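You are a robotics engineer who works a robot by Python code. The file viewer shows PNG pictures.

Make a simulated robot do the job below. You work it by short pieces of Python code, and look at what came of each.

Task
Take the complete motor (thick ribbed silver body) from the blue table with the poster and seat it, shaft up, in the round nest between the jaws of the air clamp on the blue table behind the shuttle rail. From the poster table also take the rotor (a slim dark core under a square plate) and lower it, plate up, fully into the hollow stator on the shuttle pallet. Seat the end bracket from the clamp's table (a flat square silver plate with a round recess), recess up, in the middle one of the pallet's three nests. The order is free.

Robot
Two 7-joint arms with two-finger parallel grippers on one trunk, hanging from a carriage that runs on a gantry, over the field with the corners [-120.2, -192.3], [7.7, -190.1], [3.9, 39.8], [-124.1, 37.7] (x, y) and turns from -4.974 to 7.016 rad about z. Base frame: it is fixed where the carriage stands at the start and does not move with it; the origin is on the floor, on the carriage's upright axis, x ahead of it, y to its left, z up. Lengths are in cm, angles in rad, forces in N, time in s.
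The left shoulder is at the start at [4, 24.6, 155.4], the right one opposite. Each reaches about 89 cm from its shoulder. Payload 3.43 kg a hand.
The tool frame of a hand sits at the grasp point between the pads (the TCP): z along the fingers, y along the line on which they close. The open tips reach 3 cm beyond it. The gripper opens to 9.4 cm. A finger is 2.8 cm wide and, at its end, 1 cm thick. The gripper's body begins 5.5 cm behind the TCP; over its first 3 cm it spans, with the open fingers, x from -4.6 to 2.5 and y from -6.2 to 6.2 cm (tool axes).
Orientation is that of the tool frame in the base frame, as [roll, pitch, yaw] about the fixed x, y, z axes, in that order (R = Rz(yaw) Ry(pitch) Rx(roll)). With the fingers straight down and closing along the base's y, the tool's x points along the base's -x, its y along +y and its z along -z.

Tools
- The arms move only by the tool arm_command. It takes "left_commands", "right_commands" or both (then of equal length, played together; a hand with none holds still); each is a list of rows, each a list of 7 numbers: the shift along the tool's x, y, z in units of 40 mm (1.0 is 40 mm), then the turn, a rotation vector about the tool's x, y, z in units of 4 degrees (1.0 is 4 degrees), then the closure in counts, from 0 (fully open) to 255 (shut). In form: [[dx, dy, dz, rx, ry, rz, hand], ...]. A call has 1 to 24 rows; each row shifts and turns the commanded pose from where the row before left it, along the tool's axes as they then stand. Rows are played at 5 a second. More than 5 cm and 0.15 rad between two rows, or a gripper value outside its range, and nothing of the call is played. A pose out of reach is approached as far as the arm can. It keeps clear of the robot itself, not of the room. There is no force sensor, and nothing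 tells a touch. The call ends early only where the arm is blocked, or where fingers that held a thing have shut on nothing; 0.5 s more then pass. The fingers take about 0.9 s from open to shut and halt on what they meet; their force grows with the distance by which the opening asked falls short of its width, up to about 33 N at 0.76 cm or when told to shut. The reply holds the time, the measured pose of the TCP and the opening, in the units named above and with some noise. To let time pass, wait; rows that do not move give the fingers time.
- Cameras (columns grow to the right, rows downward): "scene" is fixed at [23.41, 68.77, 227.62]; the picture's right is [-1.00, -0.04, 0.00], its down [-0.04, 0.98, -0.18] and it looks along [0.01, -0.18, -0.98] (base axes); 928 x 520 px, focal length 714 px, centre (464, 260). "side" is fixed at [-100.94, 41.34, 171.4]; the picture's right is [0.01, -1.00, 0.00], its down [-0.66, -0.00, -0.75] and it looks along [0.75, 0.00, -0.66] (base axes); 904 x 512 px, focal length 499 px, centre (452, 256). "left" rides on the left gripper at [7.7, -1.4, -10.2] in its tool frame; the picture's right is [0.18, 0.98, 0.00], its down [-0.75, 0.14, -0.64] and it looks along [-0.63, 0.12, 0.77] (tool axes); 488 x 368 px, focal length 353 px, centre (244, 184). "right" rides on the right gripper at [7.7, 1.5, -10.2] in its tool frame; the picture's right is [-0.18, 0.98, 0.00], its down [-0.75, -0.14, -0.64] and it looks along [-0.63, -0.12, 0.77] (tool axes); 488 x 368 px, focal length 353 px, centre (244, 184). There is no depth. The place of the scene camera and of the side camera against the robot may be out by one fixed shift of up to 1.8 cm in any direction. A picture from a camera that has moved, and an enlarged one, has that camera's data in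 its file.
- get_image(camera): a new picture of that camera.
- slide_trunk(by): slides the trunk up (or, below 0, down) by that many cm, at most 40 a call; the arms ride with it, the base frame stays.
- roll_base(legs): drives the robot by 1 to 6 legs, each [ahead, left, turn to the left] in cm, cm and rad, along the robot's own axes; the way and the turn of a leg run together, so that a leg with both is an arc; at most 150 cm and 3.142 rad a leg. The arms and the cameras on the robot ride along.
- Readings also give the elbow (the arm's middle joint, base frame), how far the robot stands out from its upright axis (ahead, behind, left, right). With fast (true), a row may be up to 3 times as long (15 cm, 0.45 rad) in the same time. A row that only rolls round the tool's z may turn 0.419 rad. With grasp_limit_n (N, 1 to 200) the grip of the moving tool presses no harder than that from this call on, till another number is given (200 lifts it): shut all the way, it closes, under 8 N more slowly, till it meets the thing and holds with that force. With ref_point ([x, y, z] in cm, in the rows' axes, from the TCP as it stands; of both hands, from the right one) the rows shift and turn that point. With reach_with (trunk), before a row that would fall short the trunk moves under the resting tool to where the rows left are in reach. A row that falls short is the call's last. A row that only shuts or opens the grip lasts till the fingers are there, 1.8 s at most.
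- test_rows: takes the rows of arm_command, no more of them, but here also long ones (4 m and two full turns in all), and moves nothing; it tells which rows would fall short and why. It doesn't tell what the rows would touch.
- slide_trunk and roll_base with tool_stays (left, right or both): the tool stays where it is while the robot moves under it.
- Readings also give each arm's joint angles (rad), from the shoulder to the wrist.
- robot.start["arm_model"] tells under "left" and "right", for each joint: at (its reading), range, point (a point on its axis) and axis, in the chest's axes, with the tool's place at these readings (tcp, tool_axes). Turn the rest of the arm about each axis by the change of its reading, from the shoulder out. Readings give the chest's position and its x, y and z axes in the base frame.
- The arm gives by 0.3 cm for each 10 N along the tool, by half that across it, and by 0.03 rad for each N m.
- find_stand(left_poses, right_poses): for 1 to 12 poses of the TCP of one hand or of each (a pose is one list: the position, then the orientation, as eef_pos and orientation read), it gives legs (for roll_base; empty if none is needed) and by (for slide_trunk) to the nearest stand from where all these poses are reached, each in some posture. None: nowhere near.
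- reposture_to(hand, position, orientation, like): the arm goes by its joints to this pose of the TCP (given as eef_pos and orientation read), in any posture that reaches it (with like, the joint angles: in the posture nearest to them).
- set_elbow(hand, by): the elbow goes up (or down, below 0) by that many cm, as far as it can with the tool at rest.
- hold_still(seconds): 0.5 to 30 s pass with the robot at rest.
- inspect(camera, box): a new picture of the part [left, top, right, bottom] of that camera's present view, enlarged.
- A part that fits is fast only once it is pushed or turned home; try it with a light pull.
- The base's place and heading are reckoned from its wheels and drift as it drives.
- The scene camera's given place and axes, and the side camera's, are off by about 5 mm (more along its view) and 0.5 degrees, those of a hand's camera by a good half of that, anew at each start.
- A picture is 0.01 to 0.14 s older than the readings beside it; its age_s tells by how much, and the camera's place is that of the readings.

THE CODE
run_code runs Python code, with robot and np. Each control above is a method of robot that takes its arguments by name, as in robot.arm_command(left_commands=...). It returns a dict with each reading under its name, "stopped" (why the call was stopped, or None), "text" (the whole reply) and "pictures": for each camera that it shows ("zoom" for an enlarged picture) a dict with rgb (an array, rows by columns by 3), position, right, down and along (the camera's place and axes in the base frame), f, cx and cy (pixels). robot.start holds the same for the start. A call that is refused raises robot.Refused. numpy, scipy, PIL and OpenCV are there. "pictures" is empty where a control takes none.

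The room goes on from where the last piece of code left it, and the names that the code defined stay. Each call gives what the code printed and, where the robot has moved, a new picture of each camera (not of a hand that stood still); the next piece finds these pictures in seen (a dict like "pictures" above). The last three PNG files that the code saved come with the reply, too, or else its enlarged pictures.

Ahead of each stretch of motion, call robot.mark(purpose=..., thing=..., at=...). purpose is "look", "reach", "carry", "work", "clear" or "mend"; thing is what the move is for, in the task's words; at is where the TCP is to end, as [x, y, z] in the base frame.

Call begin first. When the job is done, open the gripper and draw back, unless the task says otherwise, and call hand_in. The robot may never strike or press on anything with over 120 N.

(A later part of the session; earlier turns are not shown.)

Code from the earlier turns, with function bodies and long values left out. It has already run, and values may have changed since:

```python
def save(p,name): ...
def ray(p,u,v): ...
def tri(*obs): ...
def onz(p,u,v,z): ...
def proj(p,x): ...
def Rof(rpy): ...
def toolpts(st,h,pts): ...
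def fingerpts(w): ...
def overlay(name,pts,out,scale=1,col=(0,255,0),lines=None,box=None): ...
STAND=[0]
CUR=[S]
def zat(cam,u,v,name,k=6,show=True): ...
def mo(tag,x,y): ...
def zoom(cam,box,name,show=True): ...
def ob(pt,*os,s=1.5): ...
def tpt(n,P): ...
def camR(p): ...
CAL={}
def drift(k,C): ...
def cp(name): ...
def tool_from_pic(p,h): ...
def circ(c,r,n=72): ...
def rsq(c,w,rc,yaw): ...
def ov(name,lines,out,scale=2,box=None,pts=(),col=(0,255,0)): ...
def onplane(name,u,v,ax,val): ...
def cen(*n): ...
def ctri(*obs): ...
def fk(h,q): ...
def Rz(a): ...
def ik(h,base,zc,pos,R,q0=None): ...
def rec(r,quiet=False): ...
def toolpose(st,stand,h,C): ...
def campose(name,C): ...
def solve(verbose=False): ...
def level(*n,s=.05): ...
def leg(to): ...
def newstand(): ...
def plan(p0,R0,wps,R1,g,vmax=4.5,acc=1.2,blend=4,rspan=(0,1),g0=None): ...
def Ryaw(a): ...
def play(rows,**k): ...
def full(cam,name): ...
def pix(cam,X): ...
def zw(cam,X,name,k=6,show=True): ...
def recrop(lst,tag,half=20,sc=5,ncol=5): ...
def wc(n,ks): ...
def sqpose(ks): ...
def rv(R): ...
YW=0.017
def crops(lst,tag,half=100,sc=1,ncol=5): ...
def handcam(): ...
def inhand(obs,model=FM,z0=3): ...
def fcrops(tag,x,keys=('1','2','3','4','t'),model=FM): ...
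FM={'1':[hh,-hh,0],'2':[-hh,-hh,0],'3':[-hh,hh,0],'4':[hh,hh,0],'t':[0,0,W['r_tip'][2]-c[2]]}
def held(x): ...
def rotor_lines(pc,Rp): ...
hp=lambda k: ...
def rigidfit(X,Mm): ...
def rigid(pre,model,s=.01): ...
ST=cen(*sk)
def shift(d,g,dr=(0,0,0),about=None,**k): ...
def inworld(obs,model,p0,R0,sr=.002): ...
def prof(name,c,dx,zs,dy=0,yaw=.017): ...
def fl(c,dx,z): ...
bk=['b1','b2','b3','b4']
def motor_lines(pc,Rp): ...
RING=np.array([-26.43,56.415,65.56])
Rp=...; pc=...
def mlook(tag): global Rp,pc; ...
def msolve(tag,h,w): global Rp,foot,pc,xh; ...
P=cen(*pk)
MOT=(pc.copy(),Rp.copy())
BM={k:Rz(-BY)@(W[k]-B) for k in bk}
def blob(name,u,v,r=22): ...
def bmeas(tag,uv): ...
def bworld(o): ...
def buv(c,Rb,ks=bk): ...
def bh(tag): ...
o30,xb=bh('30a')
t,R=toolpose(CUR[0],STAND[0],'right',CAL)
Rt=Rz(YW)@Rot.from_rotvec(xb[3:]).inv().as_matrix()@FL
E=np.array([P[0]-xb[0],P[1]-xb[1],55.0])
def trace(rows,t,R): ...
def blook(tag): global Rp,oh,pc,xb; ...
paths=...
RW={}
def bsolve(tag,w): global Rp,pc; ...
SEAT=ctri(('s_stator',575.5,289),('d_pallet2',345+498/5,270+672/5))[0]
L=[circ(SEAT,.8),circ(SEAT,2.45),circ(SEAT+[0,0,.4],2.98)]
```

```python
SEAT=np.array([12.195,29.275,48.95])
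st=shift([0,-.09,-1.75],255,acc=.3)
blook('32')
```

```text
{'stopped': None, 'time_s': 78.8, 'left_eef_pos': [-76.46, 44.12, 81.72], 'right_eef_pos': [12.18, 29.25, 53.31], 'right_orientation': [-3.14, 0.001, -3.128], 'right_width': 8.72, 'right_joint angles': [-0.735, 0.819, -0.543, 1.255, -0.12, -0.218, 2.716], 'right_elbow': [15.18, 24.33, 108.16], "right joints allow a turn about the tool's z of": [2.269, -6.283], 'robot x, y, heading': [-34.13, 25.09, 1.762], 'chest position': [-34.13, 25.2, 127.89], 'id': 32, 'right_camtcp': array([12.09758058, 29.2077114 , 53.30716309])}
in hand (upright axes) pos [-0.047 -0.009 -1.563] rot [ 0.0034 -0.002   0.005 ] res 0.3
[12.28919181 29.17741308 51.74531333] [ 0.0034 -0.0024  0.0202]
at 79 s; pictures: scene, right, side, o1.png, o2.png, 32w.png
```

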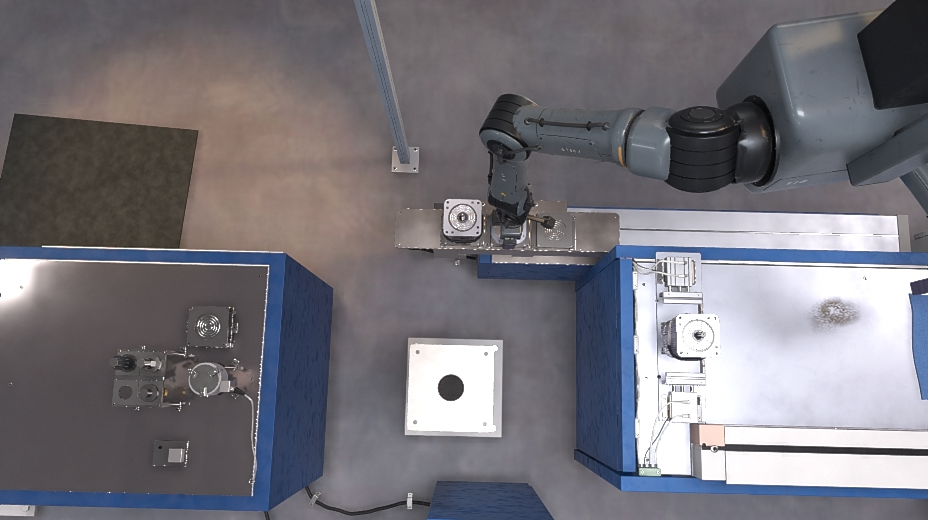

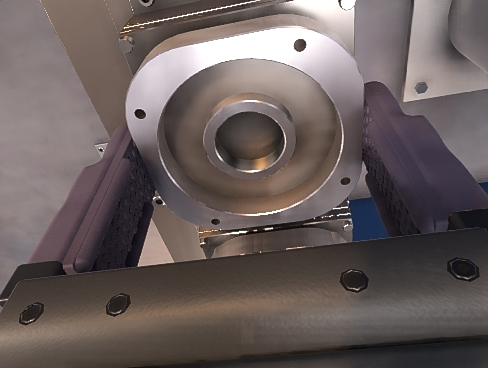

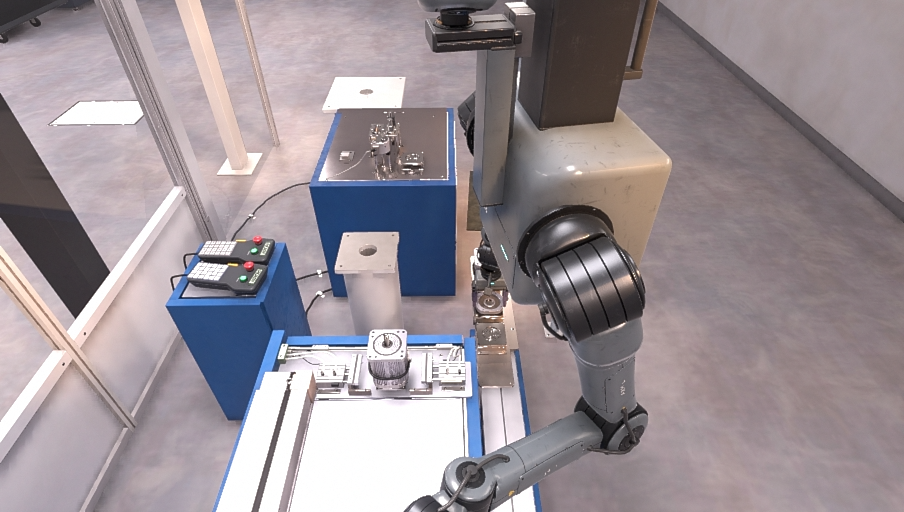

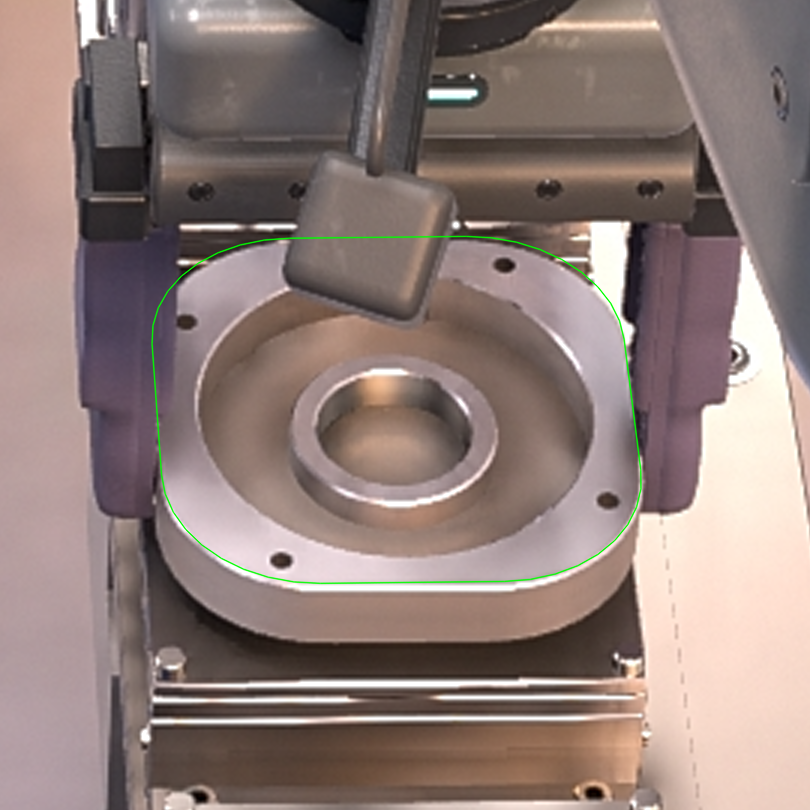

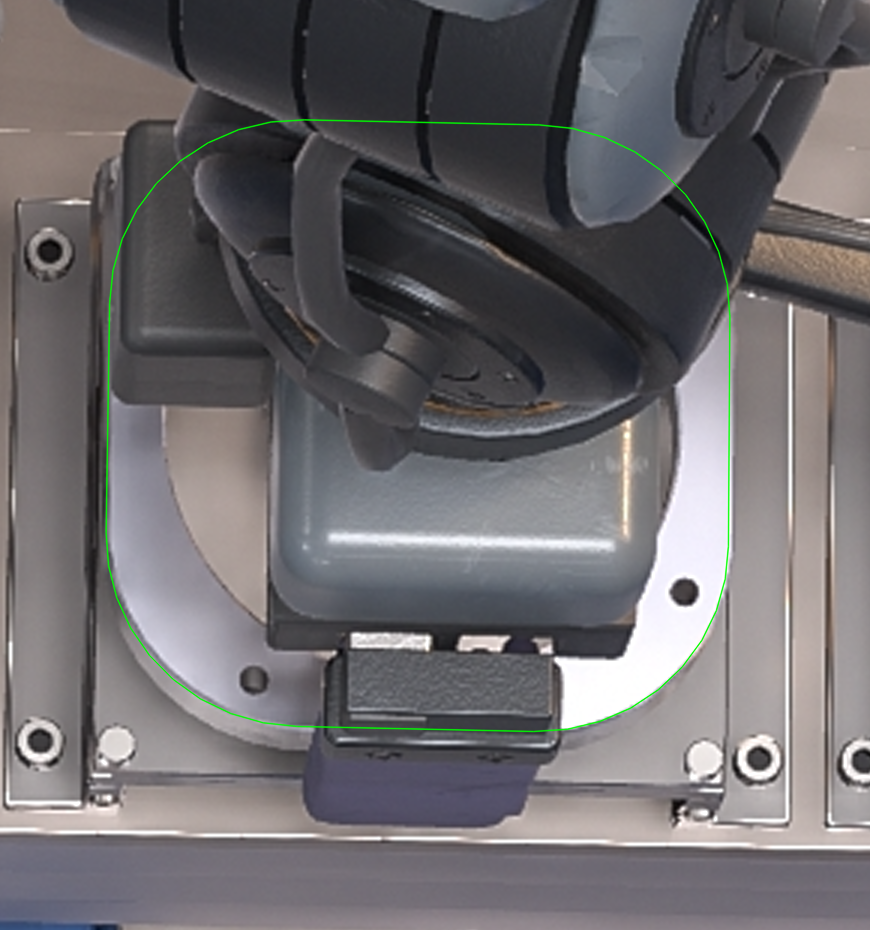

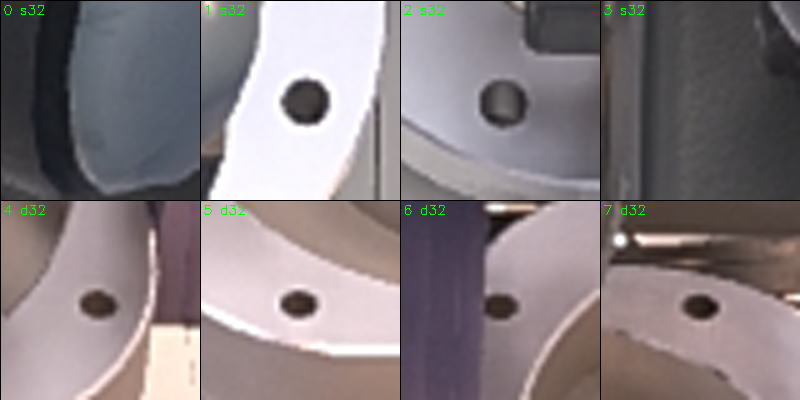

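```python
bsolve('32',[(305,102),(503,103),(98,305),(298,304),(499,306),(700,306)])
d=SEAT-(pc+Rp@[0,0,-2.07])
if np.linalg.norm(d[:2])<.1:
    t,R=toolpose(CUR[0],STAND[0],'right',CAL);e=np.array([d[0],d[1],0])*.7
    st=play(plan(t,R,[t+e+[0,0,-.15],t+e+[0,0,d[2]-.3]],R,255,vmax=.25,acc=.1,blend=.05))
    blook('33')
```

```text
world [12.244 29.18  51.694] [ 0.0035 -0.0026  0.0198] res 0.3
seat - boss [-0.054  0.088 -0.674]
at 79 s; pictures: none, as the robot has not moved
```

```python
t,R=toolpose(CUR[0],STAND[0],'right',CAL);e=np.array([d[0],d[1],0])*.75
st=play(plan(t,R,[t+e+[0,0,-.05],t+e+[0,0,d[2]-.3]],R,255,vmax=.2,acc=.1,blend=.03))
blook('33')
```

```text
{'stopped': None, 'time_s': 80.3, 'left_eef_pos': [-76.41, 44.15, 81.72], 'right_eef_pos': [11.93, 29.37, 52.51], 'right_orientation': [-3.136, -0.003, -3.127], 'right_width': 8.72, 'right_joint angles': [-0.705, 0.796, -0.552, 1.213, -0.131, -0.208, 2.702], 'right_elbow': [14.66, 24.59, 107.17], "right joints allow a turn about the tool's z of": [2.443, -6.283], 'robot x, y, heading': [-34.13, 25.09, 1.762], 'chest position': [-34.1, 25.22, 127.91], 'id': 33, 'right_camtcp': array([11.85538874, 29.30643554, 52.35207606])}
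in hand (upright axes) pos [-0.049 -0.011 -1.561] rot [ 0.0024 -0.0022  0.0043] res 0.5
[12.03446759 29.27962634 50.869977  ] [-0.0009  0.0019  0.0197]
at 80 s; pictures: scene, right, side, o1.png, o2.png, 33w.png
```

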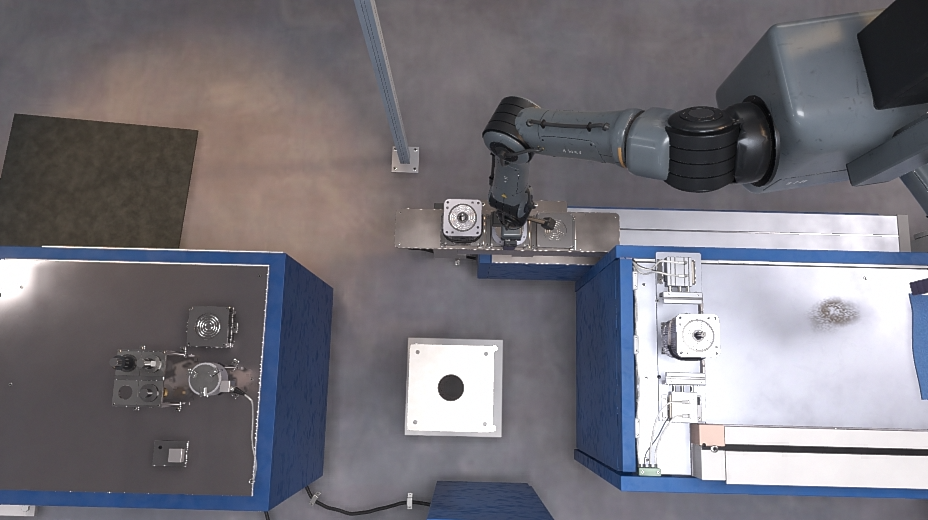

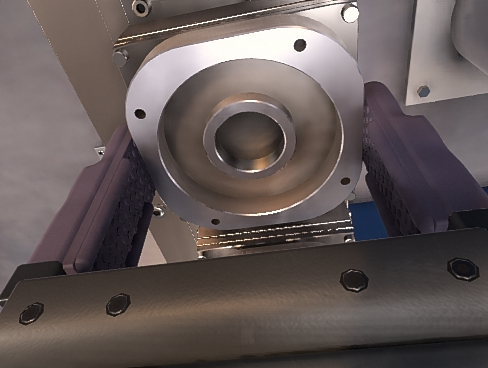

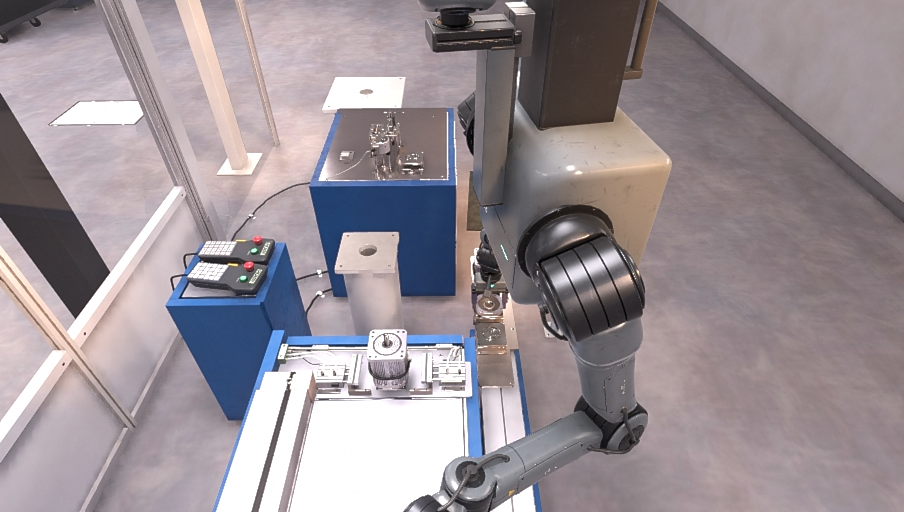

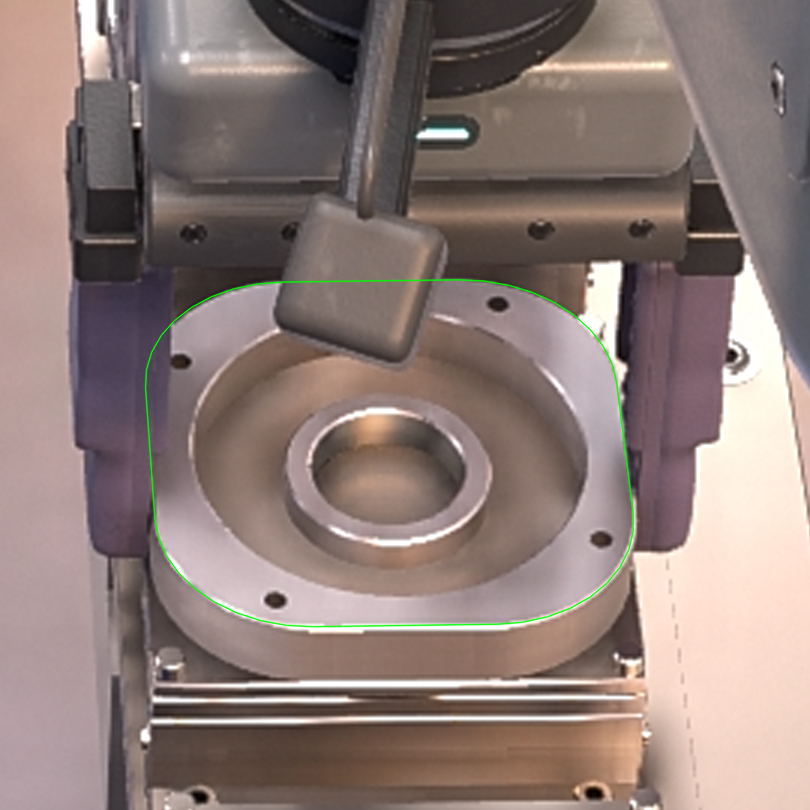

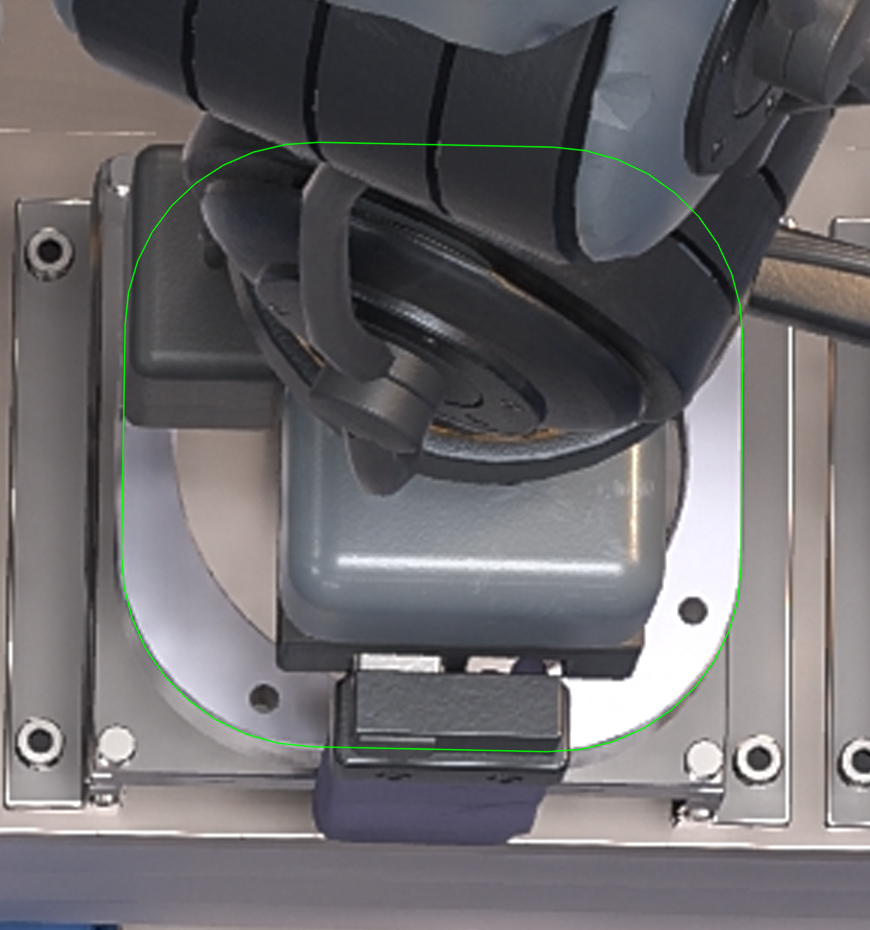

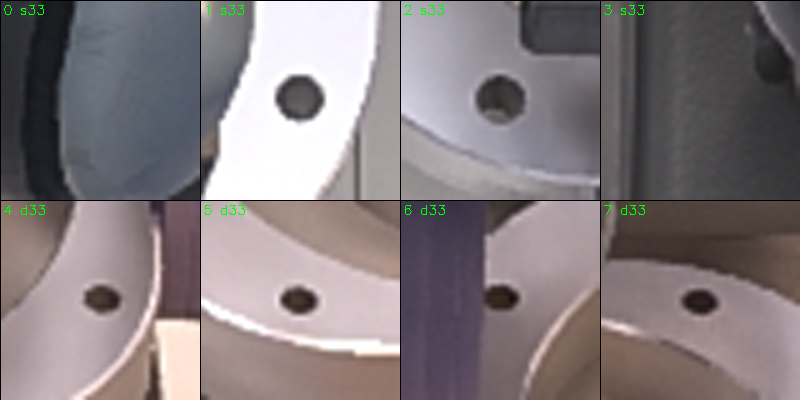

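```python
bsolve('33',[(300,98),(500,99),(102,299),(299,300),(501,298),(700,302)])
t,R=toolpose(CUR[0],STAND[0],'right',CAL)
rows=[[0,0,0,0,0,0,0]]+plan(t,R,[t+[0,0,5],t+[-2,0,19]],R,0,vmax=3.5,acc=.8)
tr=robot.test_rows(right_commands=rows)['text'];print(len(rows),tr)
if pc[2]<51.1 and 'every row' in tr:
    robot.mark(purpose='clear',thing='end bracket',at=[float(t[0]-2),float(t[1]),float(t[2]+18.8)])
    st=play(rows)
    zw('side',[17,29.4,54],'d34');zw('scene',[14,29.4,54],'s34');zw('side',[-26.4,56.4,72],'d34m');zw('scene',[-26.4,56.4,72],'s34m',show=False)
```

```text
world [12.051 29.259 50.856] [-0.0008  0.0018  0.0193] res 0.3
seat - boss [0.148 0.018 0.164]
10 every row is in reach
{'stopped': None, 'time_s': 85.1, 'left_eef_pos': [-76.42, 44.14, 81.72], 'right_eef_pos': [10.11, 29.27, 71.35], 'right_orientation': [-3.136, -0.001, -3.127], 'right_width': 9.4, 'right_joint angles': [-0.901, -0.18, 1.004, 1.925, -1.148, -0.853, 1.932], 'right_elbow': [-9.32, 8.3, 105.67], "right joints allow a turn about the tool's z of": [0.349, -5.061], 'robot x, y, heading': [-34.13, 25.09, 1.762], 'chest position': [-34.11, 25.21, 127.85], 'id': 34, 'right_camtcp': array([10.02381884, 29.28934716, 71.3094217 ])}
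at 85 s; pictures: scene, right, side, d34.png, s34.png, d34m.png
```

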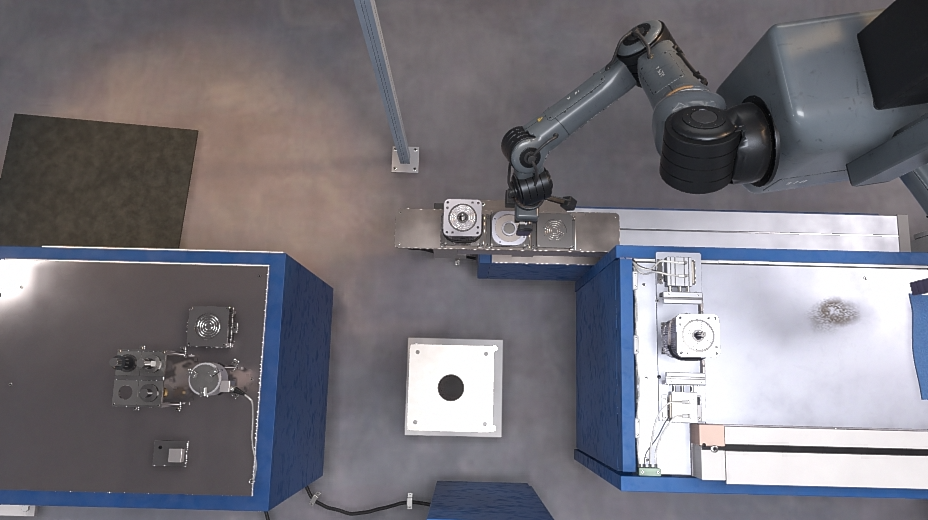

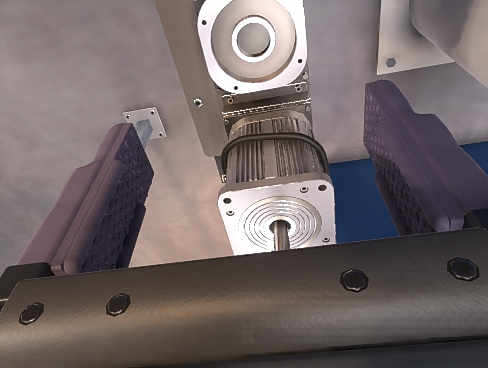

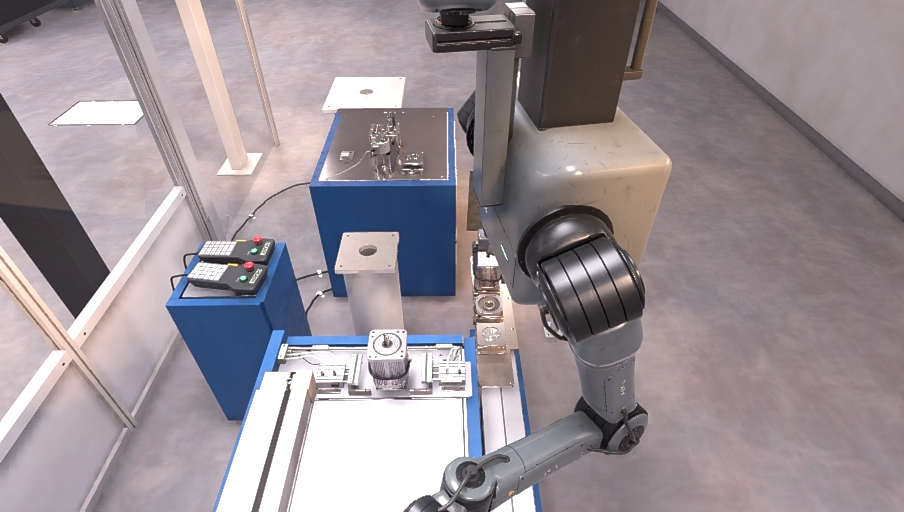

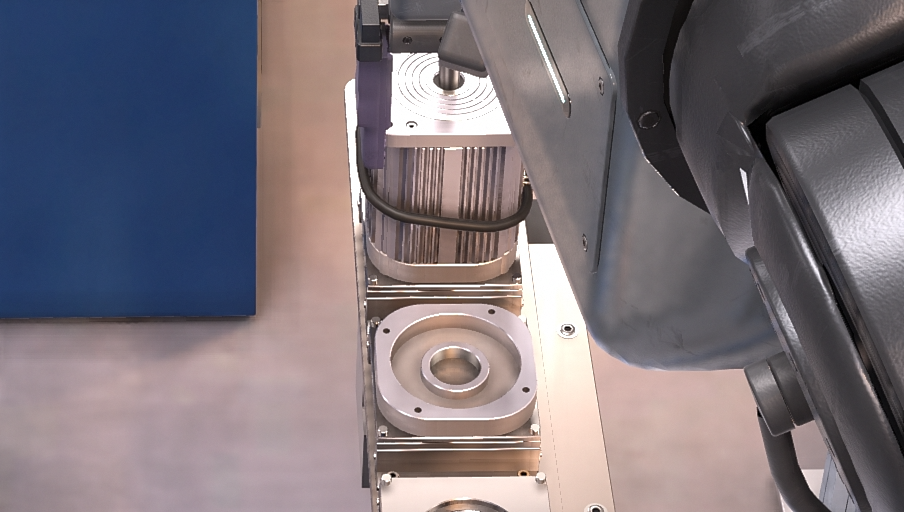

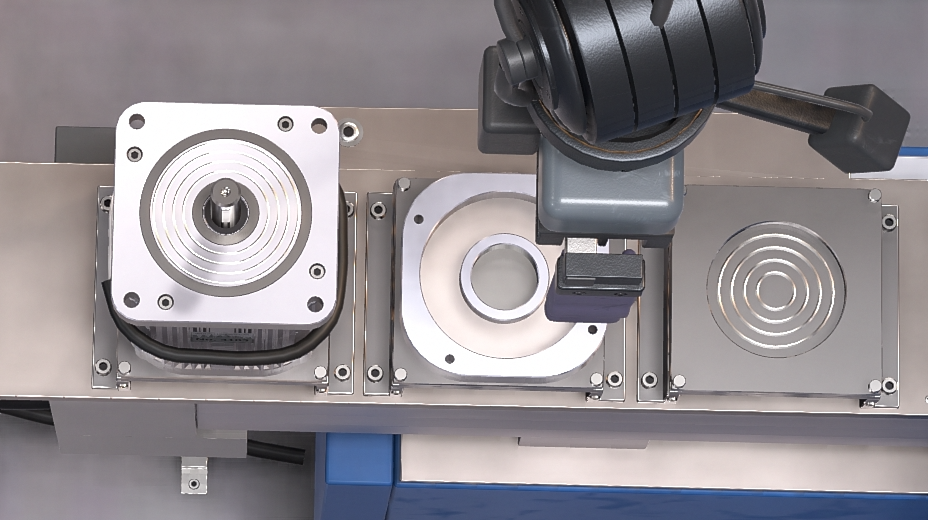

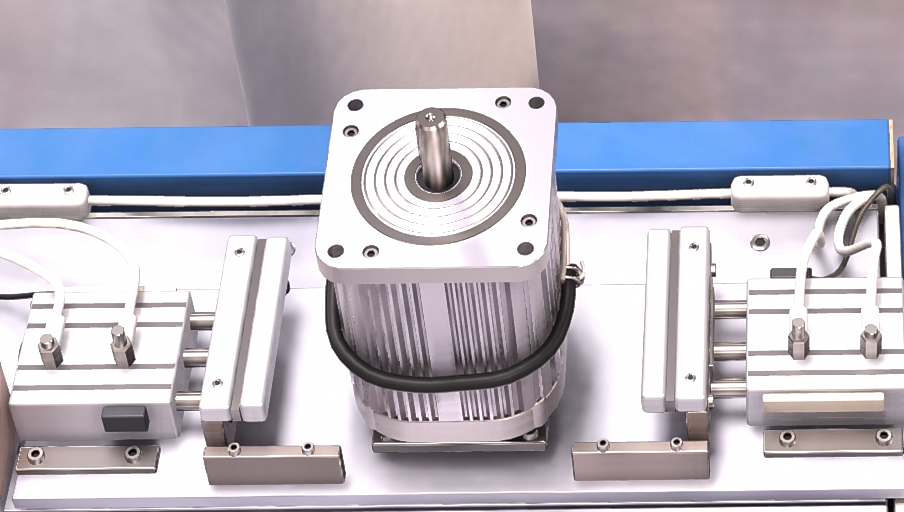

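```python
def final(name,model,p0,R0,views):
    o=[]
    for n,ks,r in views:
        for k in ks:
            u,v=proj(cp(n),p0+R0@np.array(model[k]));o.append((k,blob(n,u,v,r)))
    print(name,end=' ');return inworld(o,model,p0,R0,sr=.1)
b,_=final('bracket',BM,pc,Rp,[('d34',bk,9),('s34',['b2','b3','b4'],9)]);print(' off',(b-SEAT).round(2))
m,_=final('motor',FM,*MOT,[('d34m','1234',13),('s34m','1234',14)]);print(' off',(m-RING).round(2))
r_,_=inworld([('1',('s34',137,121.5)),('2',('s34',319,125.5)),('3',('s34',314.5,304)),('4',('s34',132,300))],FM,ST+[0,0,1.18],Rz(YW),sr=.003)
print('rotor screw',ctri(('s34',317,271.5),('d34',412,124.5)),'centre',np.mean([onplane('s34',u,v,2,61.09) for u,v in[(137,121.5),(319,125.5),(314.5,304),(132,300)]],0)-ST)
zoom('right',[180,0,360,255],'fin')
```

```text
bracket world [12.075 29.275 50.985] [-0.0274 -0.0602  0.0274] res 4.0
 off [-0.12  0.    2.04]
motor world [-26.579  56.533  77.455] [0.0004 0.0084 0.0207] res 1.2
 off [-0.15  0.12 11.9 ]
world [23.858 29.332 60.415] [-0.0005  0.0003  0.0172] res 0.9
rotor screw (array([20.12, 31.73, 61.09]), [0.02, 0.02]) centre [-0.06086556  0.02289517  1.17920019]
at 85 s; pictures: fin.png
```

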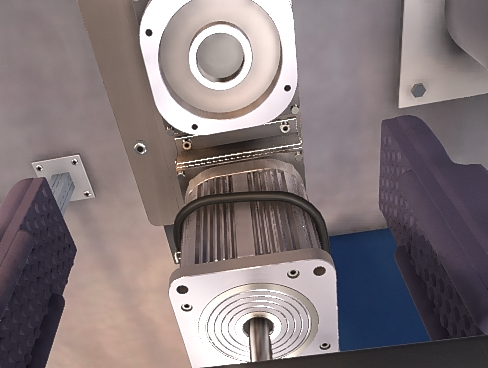

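```python
X=[pc+Rp@BM[k] for k in bk];Y=[MOT[0]+MOT[1]@np.array(FM[k]) for k in '1234']
recrop(wc('s34',X)+wc('d34',X)+wc('s34m',Y)+wc('d34m',Y),'34w',ncol=4)
```

```text
at 85 s; pictures: 34w.png
```

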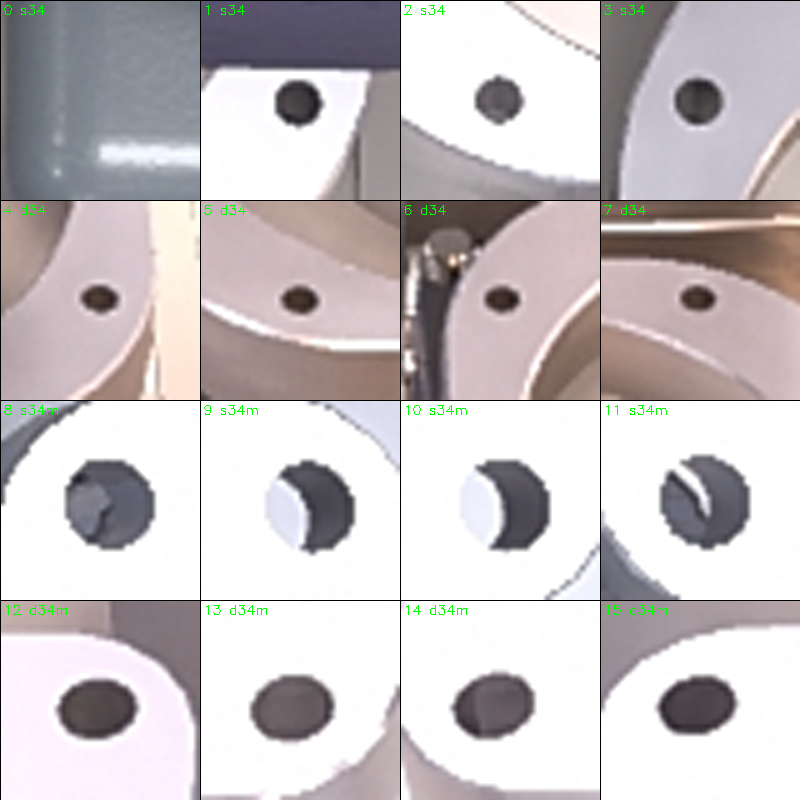

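```python
b,_=inworld([(k,mo('34w',*a)) for k,a in zip(['b2','b3','b4']+bk,[(298,103),(499,100),(698,101),(100,299),(300,300),(502,299),(698,298)])],BM,pc,Rp,sr=.1);print((b-SEAT).round(2))
m,_=inworld([(k,mo('34w',*a)) for k,a in zip('12341234',[(110,504),(311,506),(505,505),(705,501),(97,709),(292,708),(494,706),(697,705)])],FM,*MOT,sr=.1);print((m-RING).round(2))
```

```text
world [12.062 29.263 50.853] [ 0.0005 -0.0023  0.0204] res 0.2
[-0.13 -0.01  1.9 ]
world [-26.546  56.537  77.419] [-0.0009 -0.0004  0.0192] res 0.6
[-0.12  0.12 11.86]
at 85 s; pictures: none, as the robot has not moved
```

Request:
hand_in()

```text
Handed in.
```

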